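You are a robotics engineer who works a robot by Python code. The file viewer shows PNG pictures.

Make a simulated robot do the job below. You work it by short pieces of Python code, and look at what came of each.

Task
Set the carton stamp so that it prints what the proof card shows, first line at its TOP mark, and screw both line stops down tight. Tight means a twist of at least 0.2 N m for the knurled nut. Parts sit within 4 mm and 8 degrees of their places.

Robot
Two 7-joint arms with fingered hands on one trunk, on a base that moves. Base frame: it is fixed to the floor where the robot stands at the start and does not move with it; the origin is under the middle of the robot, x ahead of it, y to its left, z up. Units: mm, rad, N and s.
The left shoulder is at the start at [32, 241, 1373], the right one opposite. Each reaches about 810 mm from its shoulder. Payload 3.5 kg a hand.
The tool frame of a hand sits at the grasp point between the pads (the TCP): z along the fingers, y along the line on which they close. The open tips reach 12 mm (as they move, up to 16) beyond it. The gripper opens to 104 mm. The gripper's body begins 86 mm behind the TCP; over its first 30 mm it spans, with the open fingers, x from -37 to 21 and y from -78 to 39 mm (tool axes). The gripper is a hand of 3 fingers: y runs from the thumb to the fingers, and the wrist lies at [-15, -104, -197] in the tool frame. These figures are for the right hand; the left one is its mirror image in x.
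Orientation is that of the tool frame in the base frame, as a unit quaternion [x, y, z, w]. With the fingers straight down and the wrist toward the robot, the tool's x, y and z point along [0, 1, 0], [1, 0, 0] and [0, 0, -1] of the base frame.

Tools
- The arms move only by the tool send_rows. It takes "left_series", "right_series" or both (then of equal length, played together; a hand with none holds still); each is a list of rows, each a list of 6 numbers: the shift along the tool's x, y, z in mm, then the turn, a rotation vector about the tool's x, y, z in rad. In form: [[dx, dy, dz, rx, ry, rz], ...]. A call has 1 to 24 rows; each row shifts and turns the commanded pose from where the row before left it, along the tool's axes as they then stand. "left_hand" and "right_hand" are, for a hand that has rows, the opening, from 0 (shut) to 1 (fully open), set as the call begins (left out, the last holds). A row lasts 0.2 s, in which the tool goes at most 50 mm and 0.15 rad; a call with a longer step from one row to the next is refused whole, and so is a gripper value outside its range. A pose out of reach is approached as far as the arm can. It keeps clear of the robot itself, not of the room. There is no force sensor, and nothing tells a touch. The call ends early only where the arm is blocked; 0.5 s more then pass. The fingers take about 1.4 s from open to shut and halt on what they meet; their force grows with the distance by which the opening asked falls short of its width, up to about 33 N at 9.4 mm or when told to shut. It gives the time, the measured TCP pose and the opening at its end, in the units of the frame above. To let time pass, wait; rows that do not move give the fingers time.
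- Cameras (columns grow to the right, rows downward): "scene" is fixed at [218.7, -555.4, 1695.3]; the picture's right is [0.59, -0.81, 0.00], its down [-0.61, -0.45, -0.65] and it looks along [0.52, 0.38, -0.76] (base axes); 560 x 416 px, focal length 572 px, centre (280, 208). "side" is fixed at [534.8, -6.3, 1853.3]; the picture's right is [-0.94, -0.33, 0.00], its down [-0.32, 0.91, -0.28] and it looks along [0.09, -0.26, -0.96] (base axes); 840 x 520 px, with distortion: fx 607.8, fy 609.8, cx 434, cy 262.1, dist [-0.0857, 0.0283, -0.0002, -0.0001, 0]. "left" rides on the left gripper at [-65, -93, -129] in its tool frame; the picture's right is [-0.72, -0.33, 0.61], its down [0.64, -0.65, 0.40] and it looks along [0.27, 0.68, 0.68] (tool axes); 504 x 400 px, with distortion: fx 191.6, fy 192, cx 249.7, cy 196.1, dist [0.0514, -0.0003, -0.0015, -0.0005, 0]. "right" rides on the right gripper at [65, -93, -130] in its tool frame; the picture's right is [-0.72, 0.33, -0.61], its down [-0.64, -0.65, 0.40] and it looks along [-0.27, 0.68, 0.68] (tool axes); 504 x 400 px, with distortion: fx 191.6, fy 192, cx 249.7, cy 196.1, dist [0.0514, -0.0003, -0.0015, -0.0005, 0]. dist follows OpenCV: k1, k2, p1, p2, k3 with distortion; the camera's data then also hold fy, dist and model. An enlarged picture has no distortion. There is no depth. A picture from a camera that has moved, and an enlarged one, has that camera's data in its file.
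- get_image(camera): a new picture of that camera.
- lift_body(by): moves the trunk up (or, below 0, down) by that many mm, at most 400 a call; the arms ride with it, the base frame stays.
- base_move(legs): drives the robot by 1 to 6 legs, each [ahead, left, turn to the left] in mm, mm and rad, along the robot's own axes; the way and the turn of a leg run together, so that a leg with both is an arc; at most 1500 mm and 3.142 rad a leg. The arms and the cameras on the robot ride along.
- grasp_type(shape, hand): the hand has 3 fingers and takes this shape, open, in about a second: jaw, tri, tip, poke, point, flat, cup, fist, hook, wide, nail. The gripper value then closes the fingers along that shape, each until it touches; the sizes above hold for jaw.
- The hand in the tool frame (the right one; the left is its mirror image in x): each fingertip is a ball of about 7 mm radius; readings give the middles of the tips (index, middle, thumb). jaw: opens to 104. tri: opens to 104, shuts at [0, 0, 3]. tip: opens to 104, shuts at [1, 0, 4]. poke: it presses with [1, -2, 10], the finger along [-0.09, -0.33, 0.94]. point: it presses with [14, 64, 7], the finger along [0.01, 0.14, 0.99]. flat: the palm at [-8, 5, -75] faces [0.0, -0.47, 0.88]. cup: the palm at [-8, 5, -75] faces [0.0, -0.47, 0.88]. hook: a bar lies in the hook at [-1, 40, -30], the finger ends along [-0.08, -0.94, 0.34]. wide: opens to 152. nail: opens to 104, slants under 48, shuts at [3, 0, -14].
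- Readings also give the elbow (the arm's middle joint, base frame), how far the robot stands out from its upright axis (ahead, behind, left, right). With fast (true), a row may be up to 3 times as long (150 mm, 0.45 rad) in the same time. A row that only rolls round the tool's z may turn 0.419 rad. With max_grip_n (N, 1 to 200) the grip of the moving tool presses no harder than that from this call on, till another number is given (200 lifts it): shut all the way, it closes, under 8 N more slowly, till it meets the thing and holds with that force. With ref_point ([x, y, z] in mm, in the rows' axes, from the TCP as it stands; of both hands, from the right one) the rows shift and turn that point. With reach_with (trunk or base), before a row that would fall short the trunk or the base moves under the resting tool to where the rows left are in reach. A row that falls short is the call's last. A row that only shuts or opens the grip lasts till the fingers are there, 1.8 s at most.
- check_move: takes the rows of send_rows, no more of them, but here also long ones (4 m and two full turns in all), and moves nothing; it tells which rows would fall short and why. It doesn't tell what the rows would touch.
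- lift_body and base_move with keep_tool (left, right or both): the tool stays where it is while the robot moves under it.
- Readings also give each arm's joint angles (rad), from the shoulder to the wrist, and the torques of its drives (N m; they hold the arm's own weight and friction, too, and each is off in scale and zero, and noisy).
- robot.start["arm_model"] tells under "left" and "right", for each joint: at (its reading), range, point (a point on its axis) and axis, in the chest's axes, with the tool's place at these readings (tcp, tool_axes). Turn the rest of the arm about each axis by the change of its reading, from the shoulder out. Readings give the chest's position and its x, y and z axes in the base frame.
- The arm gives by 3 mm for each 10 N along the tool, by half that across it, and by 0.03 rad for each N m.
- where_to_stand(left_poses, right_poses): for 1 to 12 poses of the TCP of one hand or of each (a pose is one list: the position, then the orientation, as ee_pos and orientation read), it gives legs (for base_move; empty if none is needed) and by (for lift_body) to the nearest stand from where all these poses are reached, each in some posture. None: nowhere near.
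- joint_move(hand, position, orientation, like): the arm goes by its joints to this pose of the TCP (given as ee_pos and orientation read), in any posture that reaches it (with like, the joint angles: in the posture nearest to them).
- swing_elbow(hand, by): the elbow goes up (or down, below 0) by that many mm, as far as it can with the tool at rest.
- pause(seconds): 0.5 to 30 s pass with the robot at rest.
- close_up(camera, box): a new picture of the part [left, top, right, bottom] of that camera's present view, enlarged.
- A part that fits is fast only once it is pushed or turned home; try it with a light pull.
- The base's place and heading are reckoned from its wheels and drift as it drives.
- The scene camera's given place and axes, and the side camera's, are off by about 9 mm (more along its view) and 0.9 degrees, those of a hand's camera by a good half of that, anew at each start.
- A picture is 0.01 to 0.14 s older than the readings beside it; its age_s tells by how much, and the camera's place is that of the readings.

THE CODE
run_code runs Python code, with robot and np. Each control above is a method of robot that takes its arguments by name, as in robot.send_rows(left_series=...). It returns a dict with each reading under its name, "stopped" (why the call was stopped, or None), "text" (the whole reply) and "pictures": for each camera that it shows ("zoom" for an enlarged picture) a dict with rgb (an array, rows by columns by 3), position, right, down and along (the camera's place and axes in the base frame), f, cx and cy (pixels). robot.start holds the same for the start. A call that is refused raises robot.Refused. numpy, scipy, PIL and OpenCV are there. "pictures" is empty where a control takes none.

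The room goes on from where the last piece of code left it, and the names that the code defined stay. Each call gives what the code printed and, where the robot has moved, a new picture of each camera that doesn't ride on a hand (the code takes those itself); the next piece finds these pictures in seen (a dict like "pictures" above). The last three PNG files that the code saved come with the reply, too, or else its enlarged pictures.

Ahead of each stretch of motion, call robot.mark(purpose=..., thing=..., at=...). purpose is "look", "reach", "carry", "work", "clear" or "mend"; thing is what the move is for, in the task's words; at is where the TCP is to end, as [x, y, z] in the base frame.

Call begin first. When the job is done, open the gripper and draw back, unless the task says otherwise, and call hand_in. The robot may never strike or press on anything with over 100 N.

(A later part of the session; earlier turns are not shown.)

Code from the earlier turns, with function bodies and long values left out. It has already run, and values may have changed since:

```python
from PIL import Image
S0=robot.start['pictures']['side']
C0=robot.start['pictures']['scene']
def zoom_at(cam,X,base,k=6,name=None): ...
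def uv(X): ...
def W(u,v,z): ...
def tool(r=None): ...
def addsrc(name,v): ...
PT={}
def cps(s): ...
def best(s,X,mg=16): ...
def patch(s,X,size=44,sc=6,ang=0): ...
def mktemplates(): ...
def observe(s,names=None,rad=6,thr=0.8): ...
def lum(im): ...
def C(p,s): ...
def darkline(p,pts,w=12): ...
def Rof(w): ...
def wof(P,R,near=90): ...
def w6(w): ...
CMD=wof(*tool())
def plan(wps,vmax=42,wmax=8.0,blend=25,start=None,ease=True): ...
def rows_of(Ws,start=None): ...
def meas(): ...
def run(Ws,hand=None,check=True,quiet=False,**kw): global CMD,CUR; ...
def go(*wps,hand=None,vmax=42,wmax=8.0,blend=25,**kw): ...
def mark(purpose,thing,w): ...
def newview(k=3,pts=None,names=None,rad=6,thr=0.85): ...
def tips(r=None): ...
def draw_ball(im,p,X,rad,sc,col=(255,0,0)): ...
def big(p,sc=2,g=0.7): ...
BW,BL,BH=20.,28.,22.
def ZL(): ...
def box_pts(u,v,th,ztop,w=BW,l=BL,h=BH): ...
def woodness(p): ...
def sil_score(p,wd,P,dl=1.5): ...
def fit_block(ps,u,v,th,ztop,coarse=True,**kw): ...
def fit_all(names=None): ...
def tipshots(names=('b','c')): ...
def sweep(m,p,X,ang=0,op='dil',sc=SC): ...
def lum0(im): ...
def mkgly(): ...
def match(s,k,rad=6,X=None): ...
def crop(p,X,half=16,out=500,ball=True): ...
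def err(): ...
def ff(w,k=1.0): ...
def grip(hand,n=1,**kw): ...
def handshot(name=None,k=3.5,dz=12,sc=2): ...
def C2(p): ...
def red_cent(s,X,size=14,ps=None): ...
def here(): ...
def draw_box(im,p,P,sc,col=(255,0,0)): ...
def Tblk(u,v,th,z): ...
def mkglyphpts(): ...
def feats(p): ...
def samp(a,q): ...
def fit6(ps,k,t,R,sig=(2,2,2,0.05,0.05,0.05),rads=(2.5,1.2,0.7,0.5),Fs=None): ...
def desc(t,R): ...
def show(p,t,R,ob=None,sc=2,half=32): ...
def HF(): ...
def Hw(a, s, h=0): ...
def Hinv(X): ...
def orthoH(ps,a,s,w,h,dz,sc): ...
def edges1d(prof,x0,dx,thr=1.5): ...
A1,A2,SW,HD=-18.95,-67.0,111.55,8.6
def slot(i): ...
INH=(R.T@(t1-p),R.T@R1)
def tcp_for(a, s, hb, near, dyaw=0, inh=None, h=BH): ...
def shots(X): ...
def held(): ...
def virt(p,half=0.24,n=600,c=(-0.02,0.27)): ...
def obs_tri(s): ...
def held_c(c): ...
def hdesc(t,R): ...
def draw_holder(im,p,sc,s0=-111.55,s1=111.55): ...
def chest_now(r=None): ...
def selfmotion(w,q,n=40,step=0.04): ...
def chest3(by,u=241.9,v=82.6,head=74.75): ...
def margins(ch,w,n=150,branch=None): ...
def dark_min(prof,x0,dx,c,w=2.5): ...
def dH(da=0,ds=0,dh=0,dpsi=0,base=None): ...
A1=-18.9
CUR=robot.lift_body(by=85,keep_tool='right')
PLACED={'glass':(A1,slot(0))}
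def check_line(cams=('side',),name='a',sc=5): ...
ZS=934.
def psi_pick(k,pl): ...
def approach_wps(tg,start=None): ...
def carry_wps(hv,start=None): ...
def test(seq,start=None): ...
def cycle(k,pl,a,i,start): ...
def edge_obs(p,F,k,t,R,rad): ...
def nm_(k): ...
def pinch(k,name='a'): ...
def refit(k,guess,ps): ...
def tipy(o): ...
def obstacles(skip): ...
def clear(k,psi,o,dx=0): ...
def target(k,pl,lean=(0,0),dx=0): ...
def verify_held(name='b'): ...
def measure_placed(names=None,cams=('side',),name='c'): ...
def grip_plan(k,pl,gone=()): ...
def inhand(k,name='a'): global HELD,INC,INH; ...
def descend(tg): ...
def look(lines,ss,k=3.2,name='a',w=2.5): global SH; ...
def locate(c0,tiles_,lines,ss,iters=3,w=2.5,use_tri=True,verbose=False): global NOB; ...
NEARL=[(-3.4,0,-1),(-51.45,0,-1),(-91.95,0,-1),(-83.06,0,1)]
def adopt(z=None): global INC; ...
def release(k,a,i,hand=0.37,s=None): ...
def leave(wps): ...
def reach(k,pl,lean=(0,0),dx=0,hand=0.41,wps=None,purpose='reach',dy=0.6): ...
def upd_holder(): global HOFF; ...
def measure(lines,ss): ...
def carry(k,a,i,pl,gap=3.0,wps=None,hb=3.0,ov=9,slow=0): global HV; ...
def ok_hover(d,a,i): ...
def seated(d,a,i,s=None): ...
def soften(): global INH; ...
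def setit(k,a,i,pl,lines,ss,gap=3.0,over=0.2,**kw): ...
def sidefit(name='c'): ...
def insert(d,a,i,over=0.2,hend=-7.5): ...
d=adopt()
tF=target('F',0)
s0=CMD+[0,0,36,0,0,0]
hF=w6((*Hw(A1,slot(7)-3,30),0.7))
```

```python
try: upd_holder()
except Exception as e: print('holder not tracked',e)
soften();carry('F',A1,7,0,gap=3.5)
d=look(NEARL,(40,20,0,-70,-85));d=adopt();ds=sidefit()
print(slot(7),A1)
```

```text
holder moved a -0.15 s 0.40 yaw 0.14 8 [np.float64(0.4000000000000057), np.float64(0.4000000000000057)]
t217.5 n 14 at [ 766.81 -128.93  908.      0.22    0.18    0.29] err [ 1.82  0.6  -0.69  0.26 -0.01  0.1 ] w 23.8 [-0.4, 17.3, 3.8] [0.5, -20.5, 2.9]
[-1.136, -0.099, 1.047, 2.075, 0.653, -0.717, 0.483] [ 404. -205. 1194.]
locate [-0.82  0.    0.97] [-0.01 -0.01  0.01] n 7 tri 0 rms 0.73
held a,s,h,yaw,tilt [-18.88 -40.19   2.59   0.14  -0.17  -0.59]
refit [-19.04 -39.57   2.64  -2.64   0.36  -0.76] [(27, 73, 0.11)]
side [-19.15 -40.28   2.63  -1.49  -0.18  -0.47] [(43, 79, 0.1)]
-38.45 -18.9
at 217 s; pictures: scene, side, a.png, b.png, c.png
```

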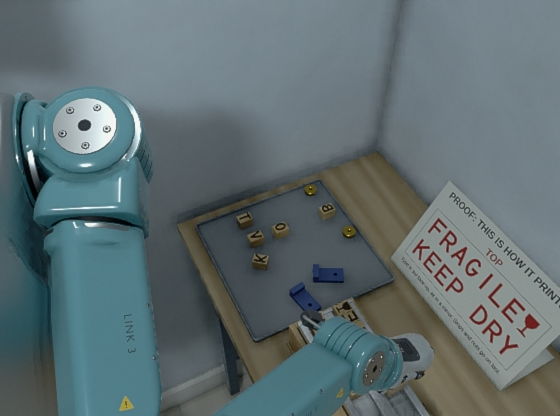

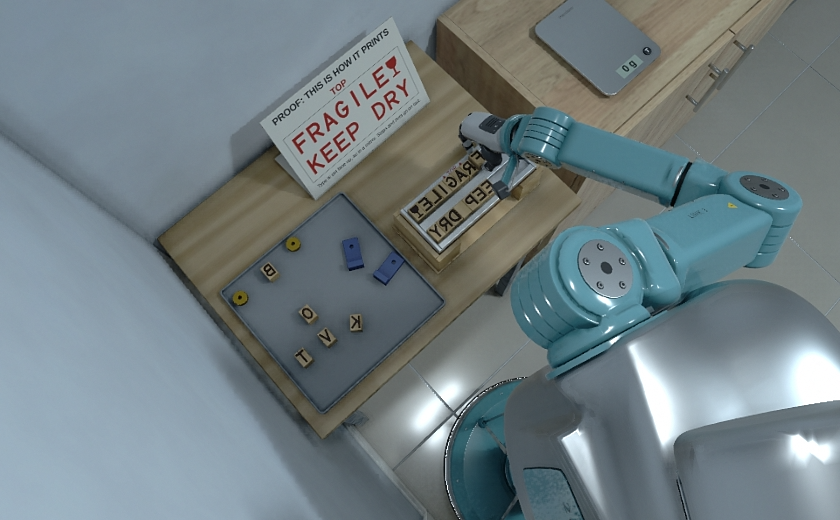

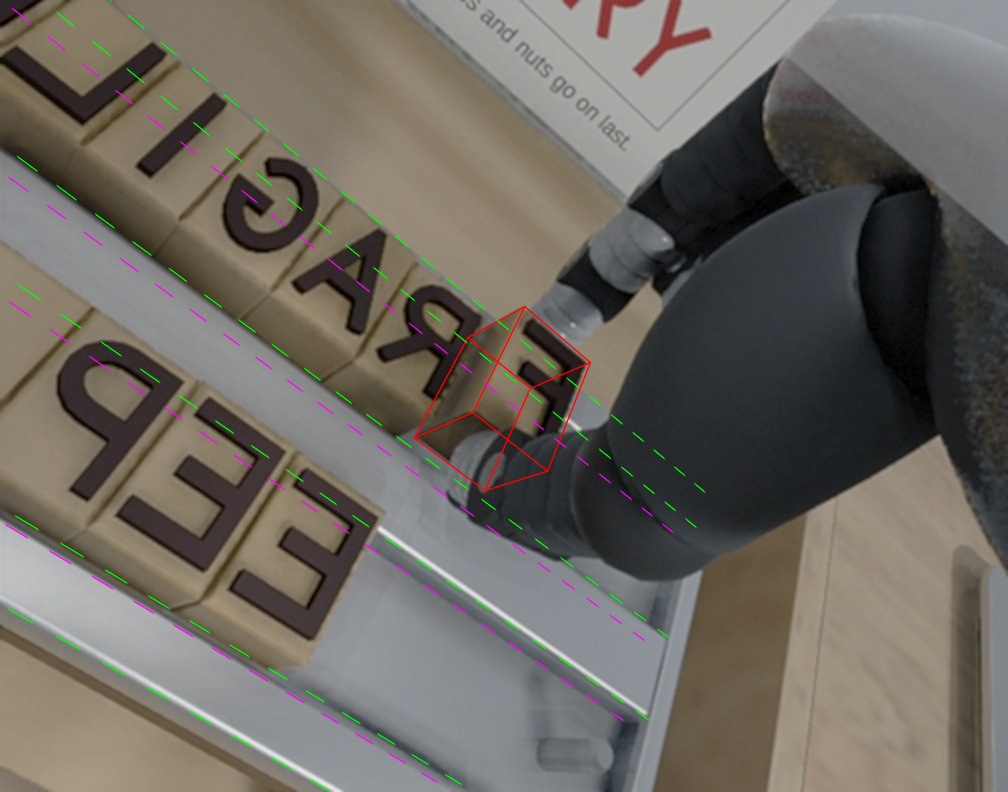

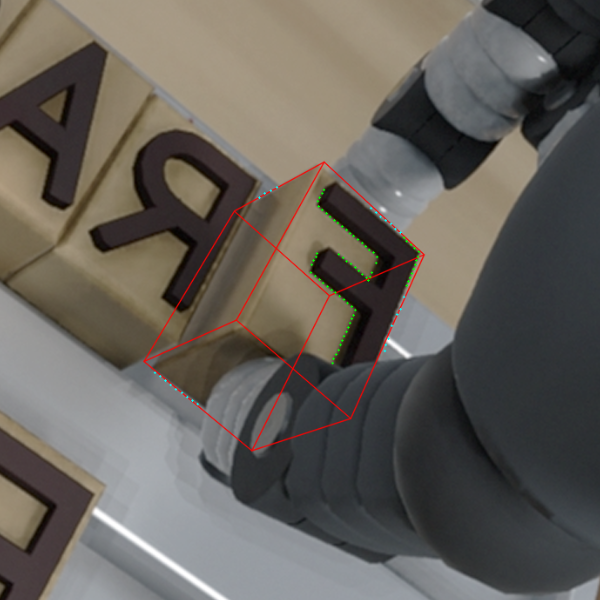

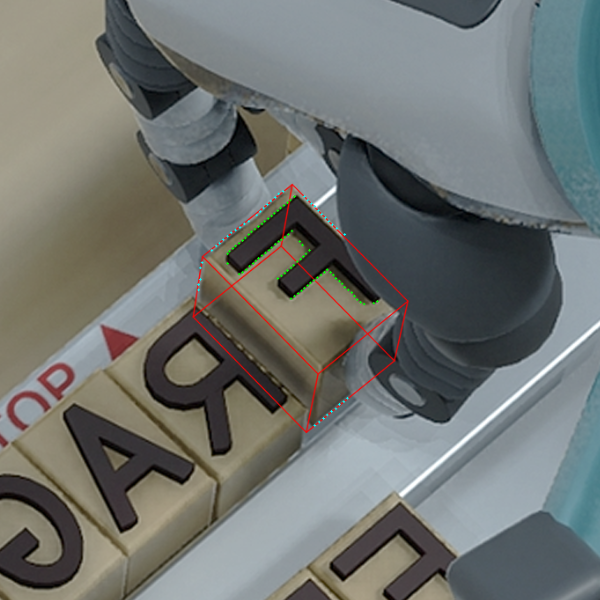

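```python
d=np.array([-19.1,-40.3,2.63,-1.0,0,0])
insert(d,A1,7,over=0.3,hend=-7.4)
d=look(NEARL,(40,20,0,-70,-85));d=adopt();ds=sidefit()
```

```text
t218.7 n 5 at [ 766.86 -128.79  898.9     1.2     0.08    0.35] err [ 1.69 -1.41  0.24  0.24 -0.11  0.16] w 23.8 [-0.4, 17.3, 3.8] [0.5, -20.5, 2.9]
locate [-1.98 -0.    5.94] [-0.01 -0.   -0.72] n 5 tri 0 rms 0.17
held a,s,h,yaw,tilt [-19.64 -39.57  -0.84  -2.4    0.38  -0.79]
refit [-18.98 -39.47  -1.04  -1.68  -0.79  -1.24] [(22, 67, 0.14)]
side [-19.32 -37.79  -1.03   1.15  -0.89  -1.25] [(29, 91, 0.08)]
at 219 s; pictures: scene, side, a.png, b.png, c.png
```

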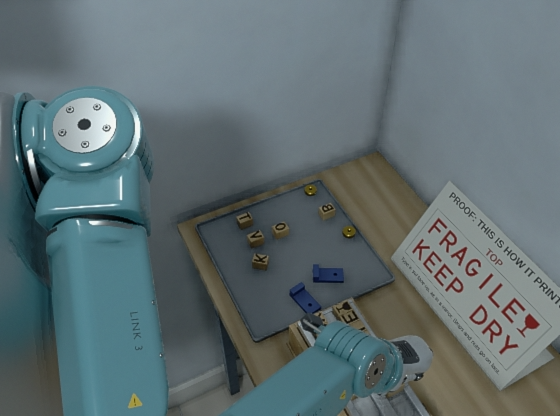

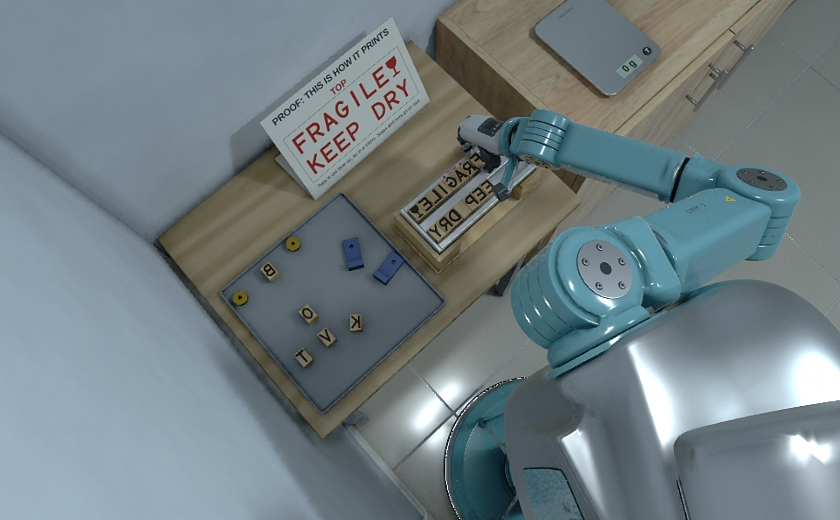

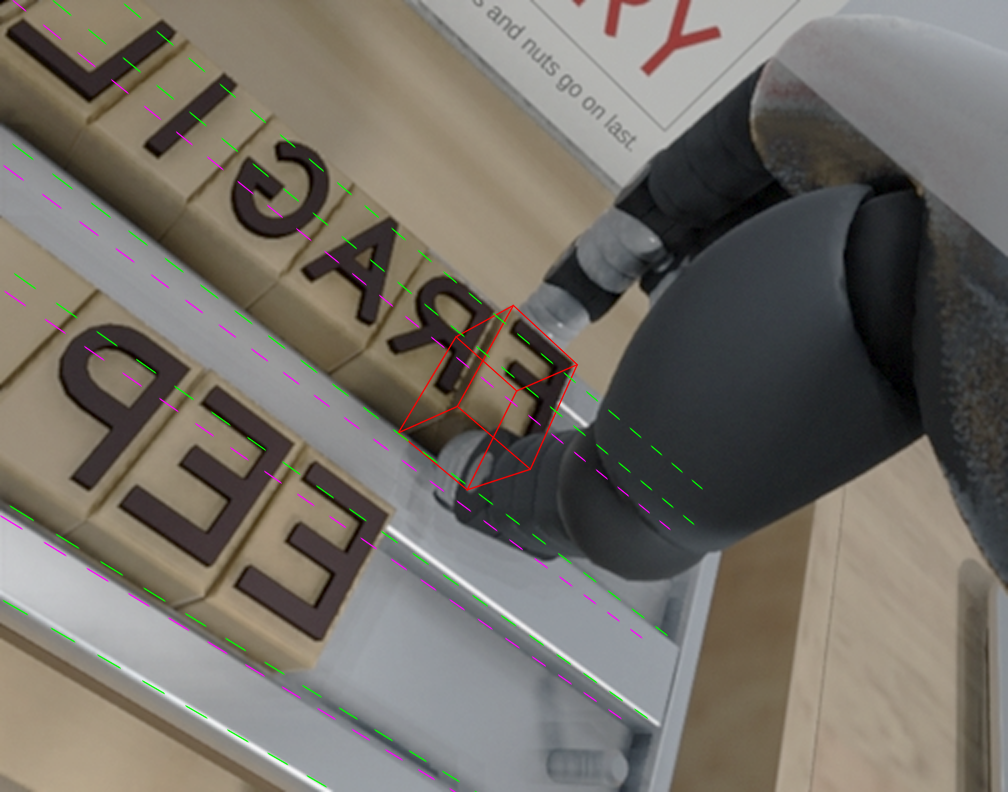

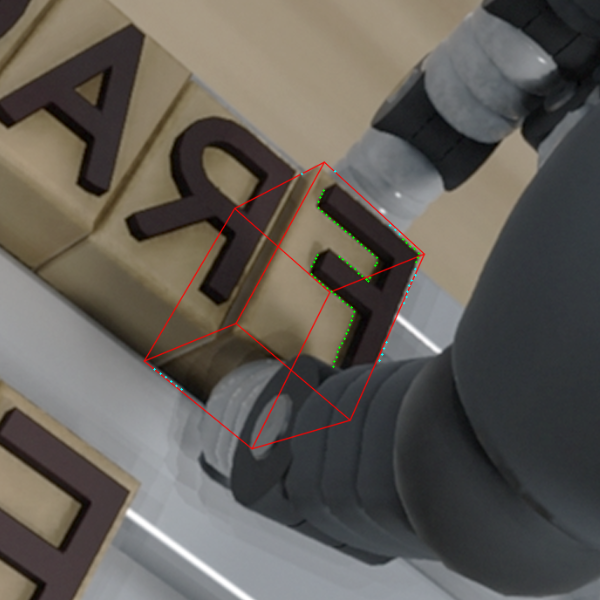

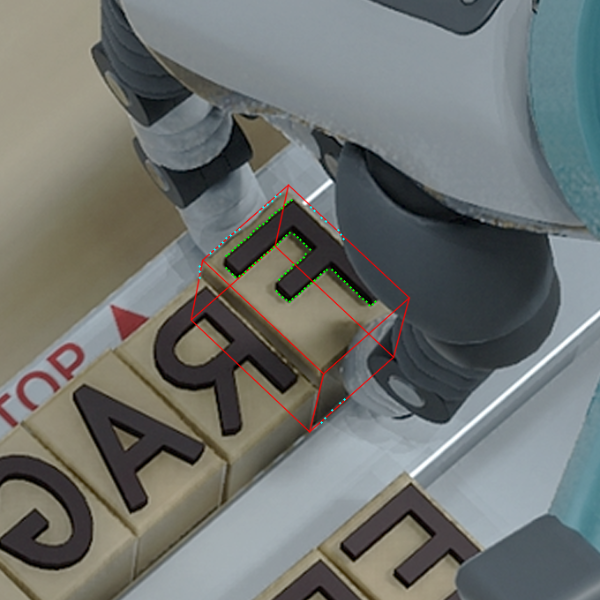

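```python
d=look([(-3.4,0,-1),(-51.45,0,-1),(-83.06,0,1)],(-50,-62,-75,-88));d=adopt();ds=sidefit()
p,R=tool();print(hdesc(p+R@INH[0],R@INH[1]))
```

```text
locate [-3.8  -0.    7.12] [-0.02 -0.    0.05] n 8 tri 0 rms 0.03
held a,s,h,yaw,tilt [-19.95 -38.19   0.15  -0.91  -0.77  -1.24]
refit [-19.72 -38.2   -0.05  -0.73  -1.12  -1.51] [(22, 68, 0.12)]
side [-19.67 -36.7   -0.03   0.81  -0.97  -1.72] [(35, 68, 0.11)]
[-17.17 -40.58  -7.19   1.14  -0.11   0.11]
at 219 s; pictures: a.png, b.png, c.png
```

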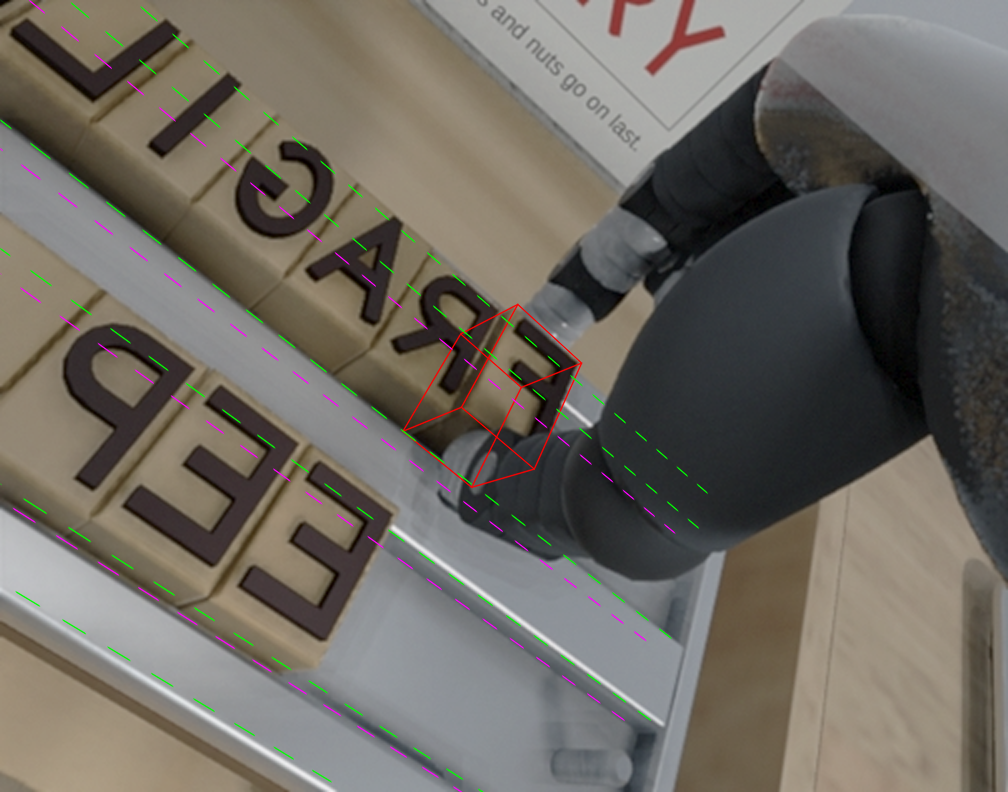

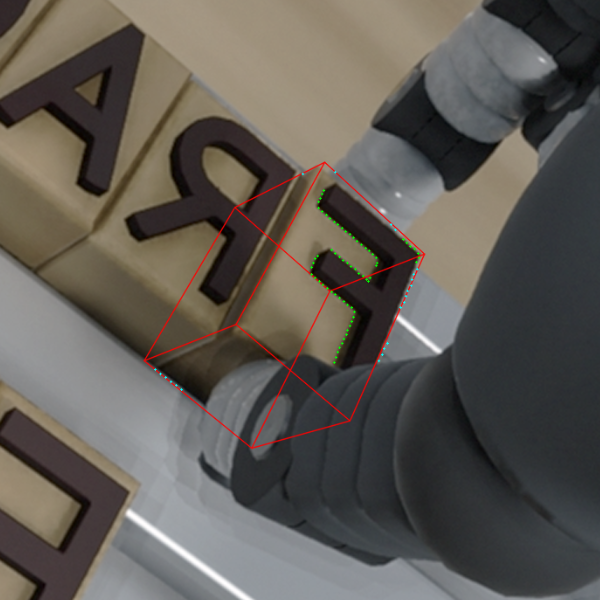

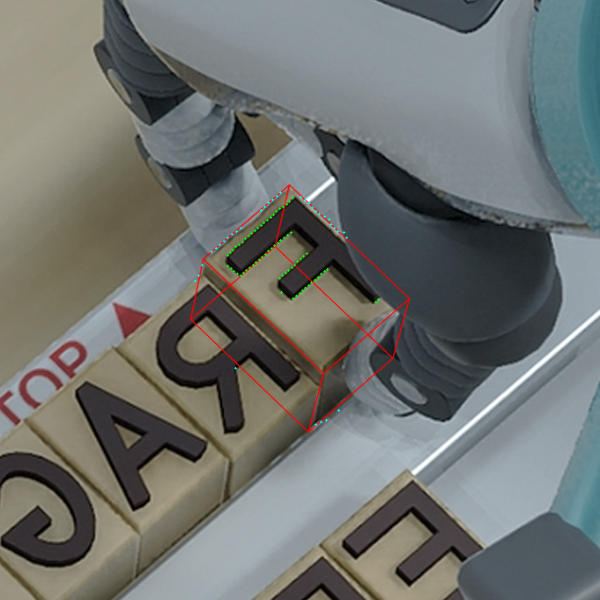

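```python
base=robot.get_image(camera='right')['pictures']['right'];b=C2(base);t,R=held_c(b)
print('raw',hdesc(t,R))
zh=C2(zoom_at('right',W(*Hw(A1,-20,12)),b,4));zs=C(zoom_at('side',W(*Hw(A1,-20,12)),C(S0,'side'),6),'side')
for k,(a,s) in (('A',PLACED['A']),('Ra',PLACED['Ra']),('F',(A1,slot(7)))):
    X=Hw(a,s,BH-HD+(1 if k=='F' else 0));t0,R0=Tblk(X[0],X[1],HF()[1],X[2])
    if k=='F':t0,R0=t,R
    for ps in ([zh],[zh,zs]):
        t1,R1,inf,ob=fit6(ps,k,t0,R0,sig=(2,2,3,0.01,0.01,0.05));print(k,hdesc(t1,R1),inf)
Image.fromarray(big(zh,2)).save('a.png');Image.fromarray(big(zs,1.2)).save('b.png')
```

```text
raw [-15.97 -38.24  -7.19  -0.78  -1.12  -1.52]
A [-16.41   2.52 -10.03  -0.14   0.15   0.03] [(0, 103, 0.06)]
A [-19.79   2.91  -4.12  -0.42   0.07   0.25] [(0, 55, 0.09), (36, 101, 0.07)]
Ra [-17.13 -18.33 -10.61   0.39  -0.12  -0.19] [(16, 132, 0.1)]
Ra [-20.11 -18.02  -6.38   1.71   0.12   0.22] [(7, 67, 0.24), (14, 127, 0.09)]
F [-15.28 -38.8   -8.27  -0.45  -1.01  -1.52] [(25, 71, 0.15)]
F [-18.2  -38.05  -5.13   1.09  -0.78  -1.63] [(11, 44, 0.18), (20, 87, 0.07)]
at 219 s; pictures: a.png, b.png
```

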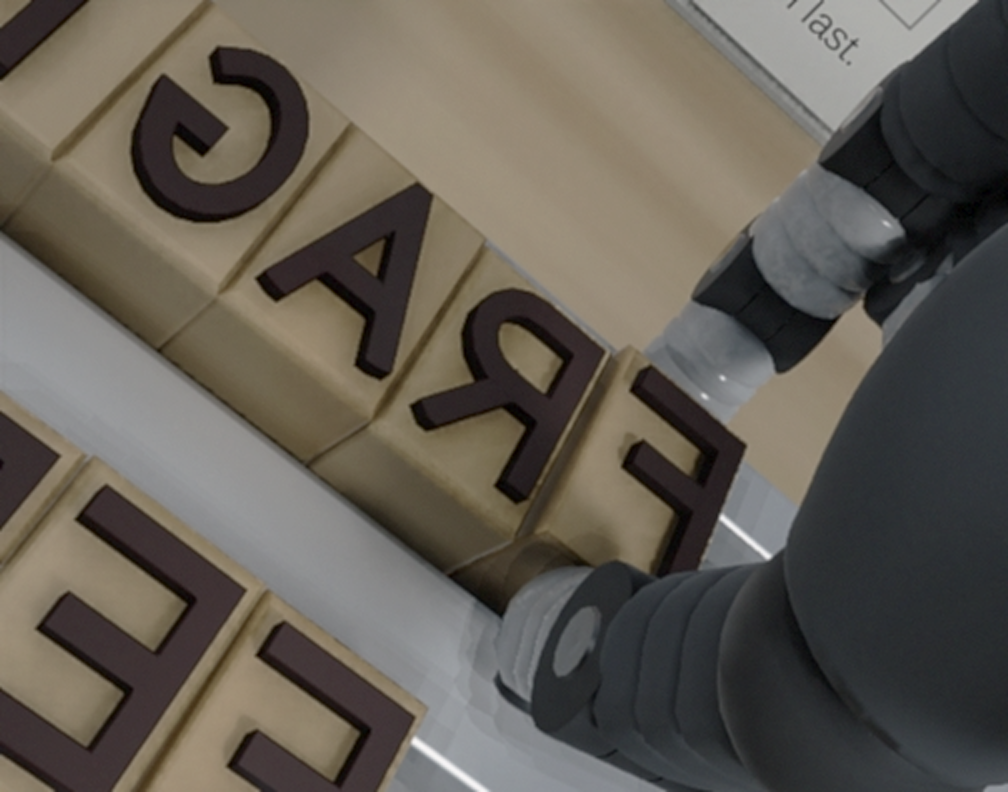

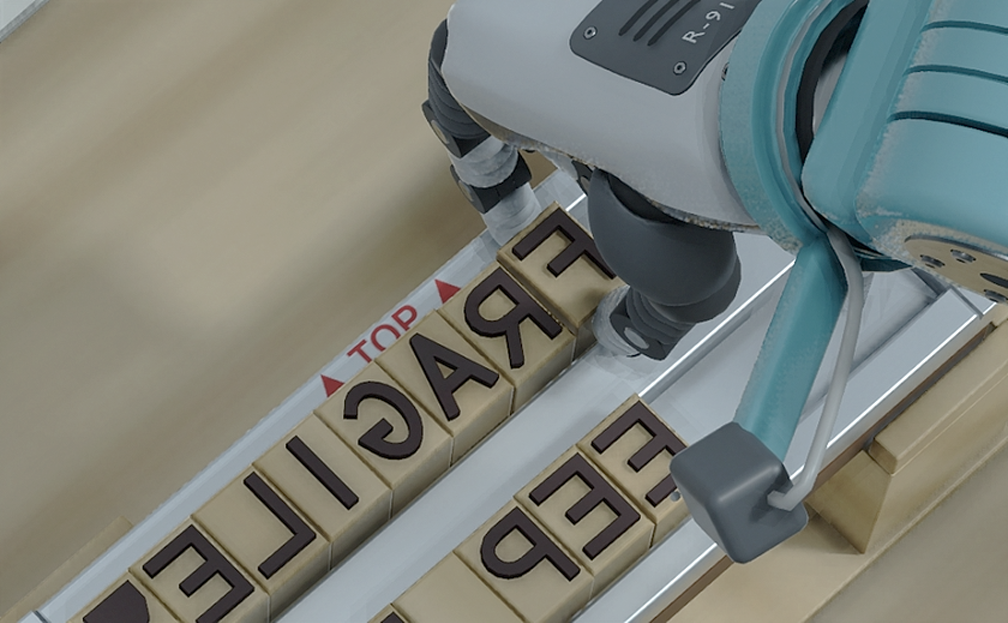

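```python
release('F',A1,7,hand=0.33);OPEN=0.33
tK=target('K',0);s0=CMD+[0,0,38,0,0,0]
hK=w6((*Hw(A2,slot(7)-3,28),0.7))
for m in [(765,85,934,-15),(760,85,934,-10),(740,85,934,-15),(740,85,930,-5)]:
    print(m,test([s0,m,tK+[0,0,38,0,0,0],tK,tK+[0,0,42,0,0,0],m,hK+[0,0,20,0,0,0],hK,hK-[0,0,10,0,0,0]]))
```

```text
t220.4 n 1 at [ 766.68 -128.89  898.7     1.2     0.08    0.35] err [ 1.51 -1.51  0.04  0.24 -0.11  0.16] w 33.5 [0.1, 24.9, 4.0] [0.2, -24.6, 3.5]
(765, 85, 934, -15) ok
(760, 85, 934, -10) ok
(740, 85, 934, -15) ok
(740, 85, 930, -5) ok
at 220 s; pictures: scene, side
```

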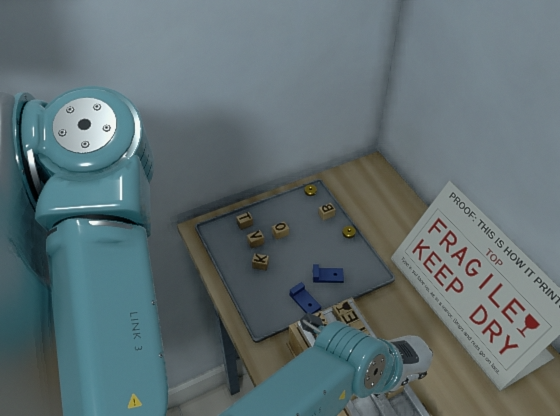

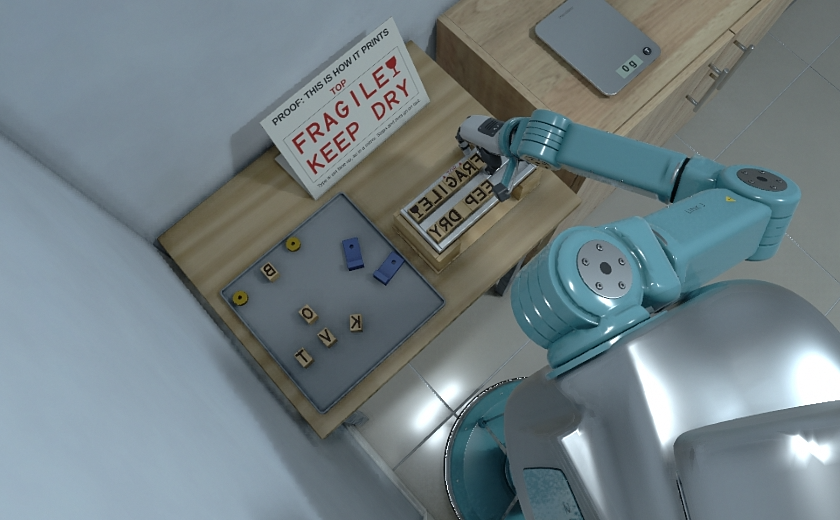

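```python
def wK(t,s=None): return [w6((748,85,ZS,-14)),w6(t)+[0,0,38,0,0,0],w6(t)]
reach('K',0,hand=0.41,dy=0.5,wps=wK);OPEN=0.41
print(CUR['right_joint angles'],uv(CUR['right_elbow']))
pinch('K')
```

```text
t223.9 n 10 at [705.9  206.95 847.7  -37.7    0.01   0.16] err [ 1.27 -0.61 -1.66  0.2   0.11  0.21] w 40.8 [-0.6, 28.8, 4.1] [-0.3, -29.6, 2.9]
t225.0 n 4 at [705.77 206.77 824.5  -37.59  -0.07   0.09] err [ 1.14 -0.95 -1.15  0.31  0.03  0.14] w 40.8 [-0.6, 28.8, 4.1] [-0.3, -29.6, 2.9]
[-0.208, 0.112, 0.162, 1.922, -0.492, -1.819, 1.728] [ 504.28   -1.91 1021.  ]
t226.5 n 1 at [705.78 206.55 824.6  -37.59  -0.07   0.09] err [ 1.14 -1.17 -1.05  0.31  0.03  0.14] w 23.8 [-0.3, 17.1, 4.2] [0.4, -20.4, 2.7]
in hand [ 1.68 -0.67  4.4 ] yc -0.8 pose [706.23 208.24 820.7  -37.66   0.51  -0.38] map [705.53 207.77 -37.85] [(81, 70, 0.08)]
at 226 s; pictures: scene, side, a.png
```

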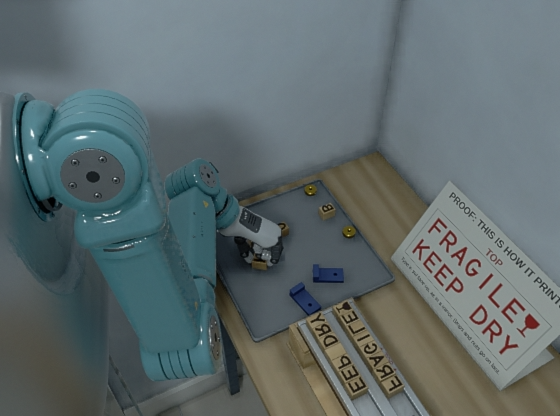

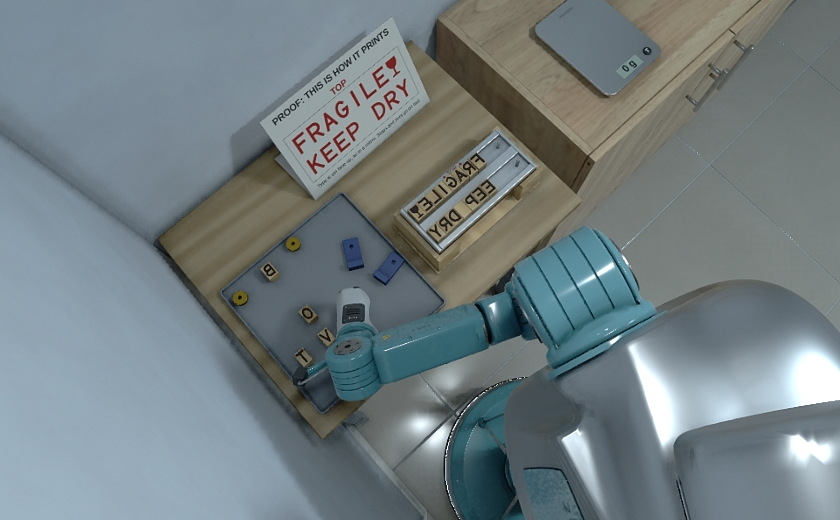

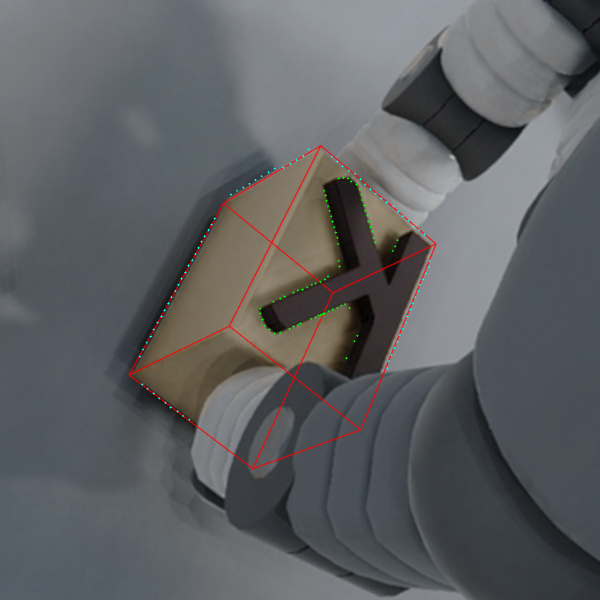

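```python
try: upd_holder()
except Exception as e: print('holder not tracked',e)
SZ={}
for k in ('stop1','stop2','nut1','nut2'):
    X=PT[k]+(W(*(np.array([np.cos(np.radians(152 if k=='stop1' else 102)),np.sin(np.radians(152 if k=='stop1' else 102))])*13),0) if 'stop' in k else 0)
    SZ[k]=[C(zoom_at('side',X,C(S0,'side'),6),'side'),C(zoom_at('scene',X,C(C0,'scene'),6),'scene')]
    SZ[k+'c']=X
ims=[np.concatenate([crop(p,SZ[k+'c'],42,520,False) for p in SZ[k]],0) for k in ('stop1','stop2')]
Image.fromarray(np.concatenate(ims,1)).save('a.png')
ims=[np.concatenate([crop(p,SZ[k+'c'],22,440,False) for p in SZ[k]],0) for k in ('nut1','nut2')]
Image.fromarray(np.concatenate(ims,1)).save('b.png')
base=robot.get_image(camera='right')['pictures']['right'];Image.fromarray(big(base,2)).save('c.png')
```

```text
holder moved a -0.08 s 0.10 yaw 0.05 7 [np.float64(0.0), np.float64(0.20000000000000284)]
at 226 s; pictures: a.png, b.png, c.png
```

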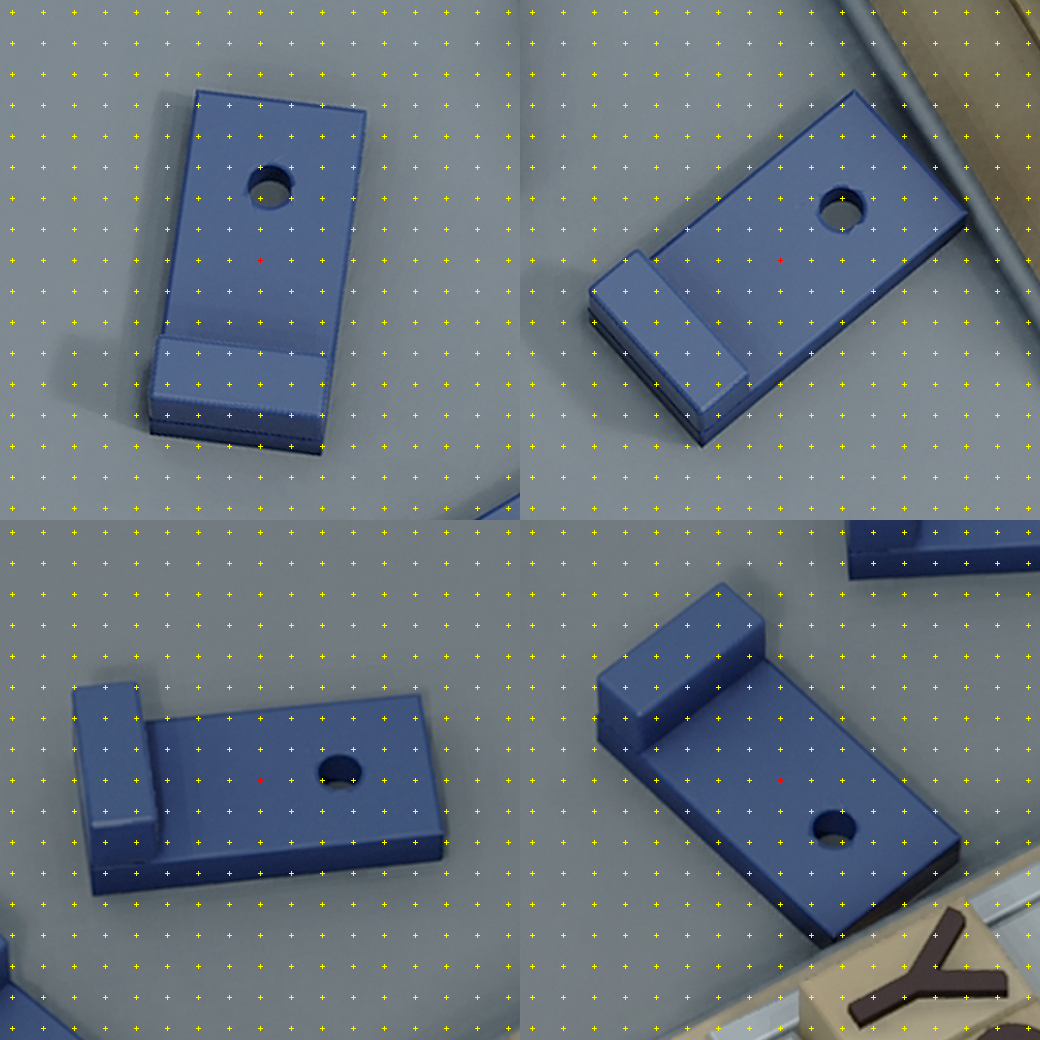

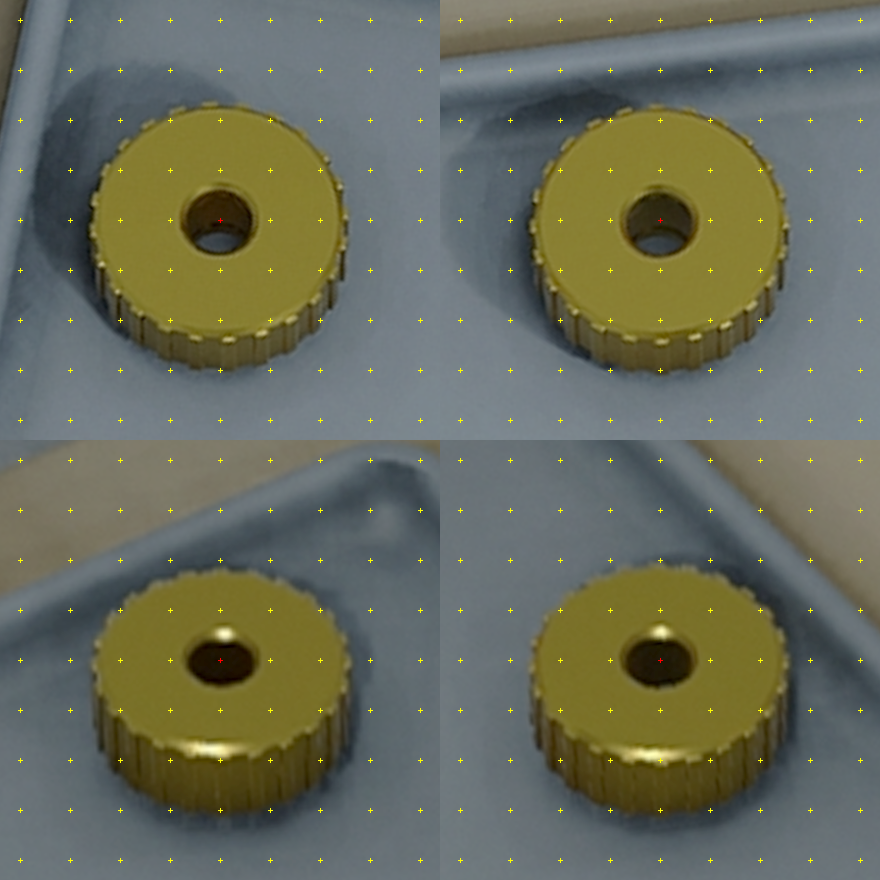

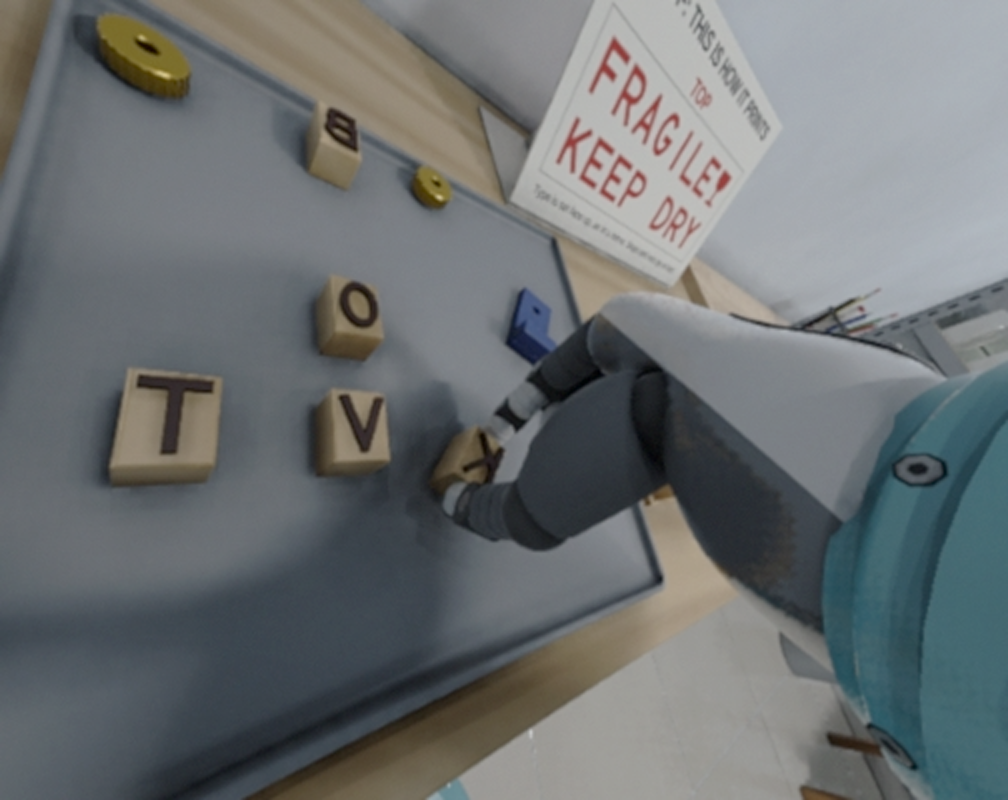

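```python
def cK(hv,start=None):
    hv=w6(hv);top=hv.copy();top[2]=ZS
    return [CMD+[0,0,42,0,0,0],w6((738,85,ZS,-12)),top,hv]
soften();carry('K',A2,7,0,gap=4.0,wps=cK)
d=look(NEARL,(40,20,0,-70,-85));d=adopt();ds=sidefit()
p,R=tool();print(hdesc(p+R@INH[0],R@INH[1]))
```

```text
t229.8 n 14 at [ 720.47 -133.16  908.9     1.04   -0.18    0.37] err [ 2.6  -0.63  0.16  0.17  0.19  0.41] w 23.1 [-0.7, 16.2, 3.6] [0.4, -20.4, 2.7]
[-1.138, -0.283, 1.061, 2.157, 0.703, -0.682, 0.319] [ 350. -185. 1195.]
locate [-1.49  0.    0.41] [-0.02 -0.01  0.24] n 8 tri 0 rms 0.44
held a,s,h,yaw,tilt [-66.34 -42.82   4.42   0.33   0.38   0.32]
refit [-66.35 -42.87   3.86   1.32   0.53   0.7 ] [(62, 71, 0.1)]
side [-66.18 -44.02   3.87   0.03   0.33   1.82] [(65, 102, 0.07)]
[-64.69 -42.58   2.75   0.07   0.19   0.36]
at 230 s; pictures: scene, side, a.png, b.png, c.png
```

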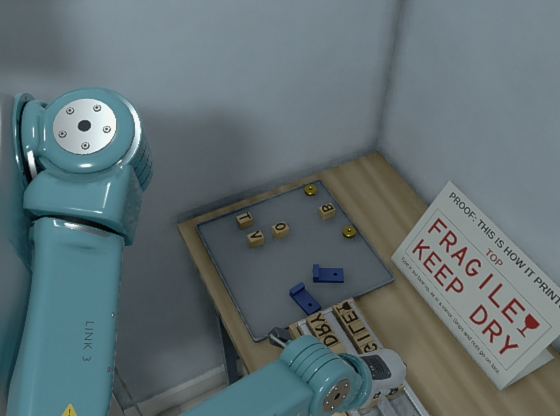

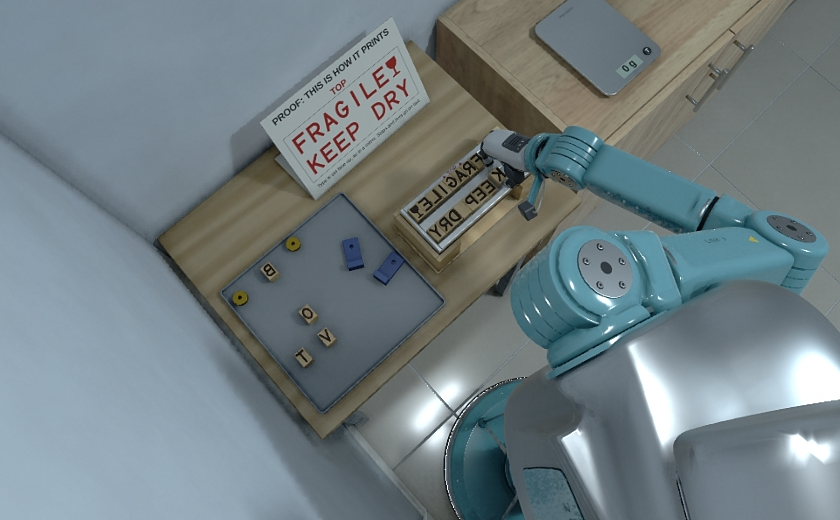

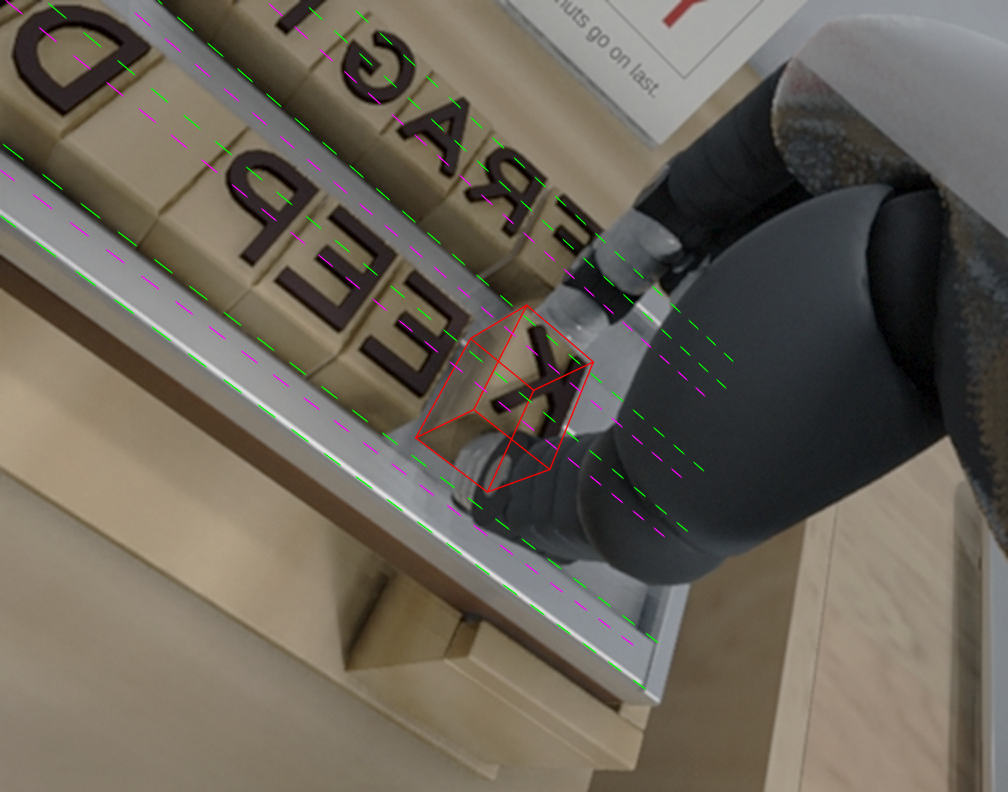

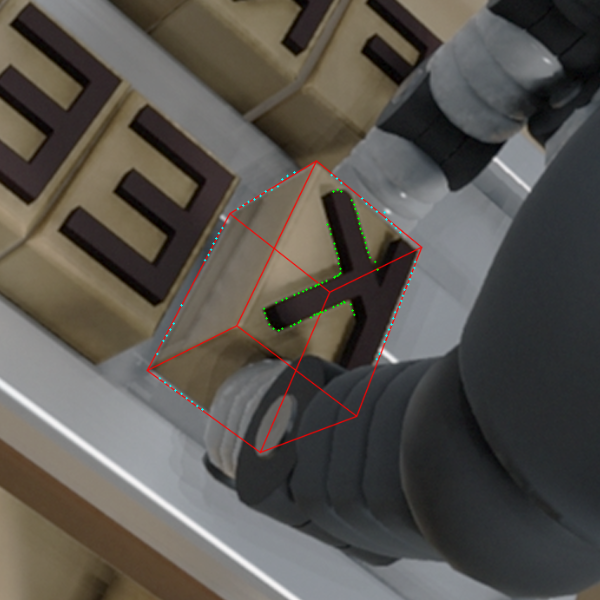

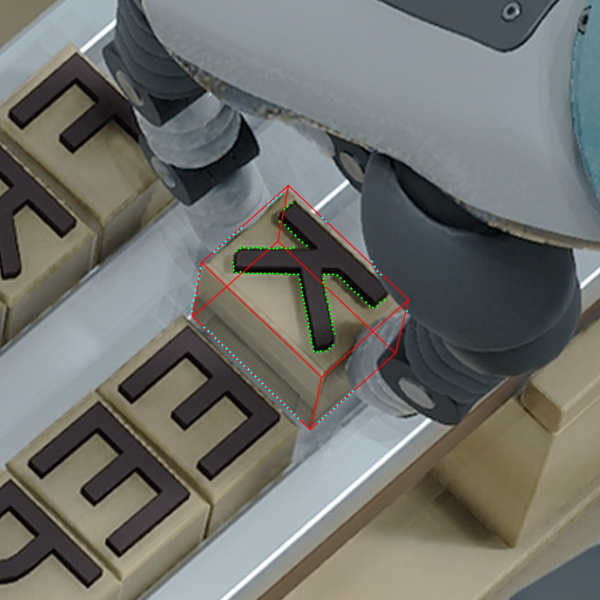

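```python
d=np.array([-66.3,-43.7,3.5,0.4,0,0])
insert(d,A2,7,over=0.4,hend=-7.5)
d=look(NEARL,(40,20,0,-70,-85));d=adopt();ds=sidefit()
p,R=tool();print(hdesc(p+R@INH[0],R@INH[1]))
```

```text
t231.2 n 6 at [ 719.53 -128.57  896.9     1.04   -0.18    0.37] err [ 2.45 -1.68 -0.84  0.17  0.19  0.41] w 23.4 [-0.2, 17.0, 4.5] [0.4, -20.4, 2.7]
locate [-1.19  0.   -1.17] [-0.01  0.02  0.31] n 6 tri 0 rms 0.33
held a,s,h,yaw,tilt [-66.41 -36.44 -10.03   1.36   0.56   0.73]
refit [-66.29 -36.34 -10.05   0.42   0.71   0.29] [(33, 73, 0.08)]
side [-66.64 -39.65 -10.02  -0.05   0.79   0.08] [(33, 98, 0.09)]
[-65.56 -37.98  -9.25   0.07   0.19   0.36]
at 231 s; pictures: scene, side, a.png, b.png, c.png
```

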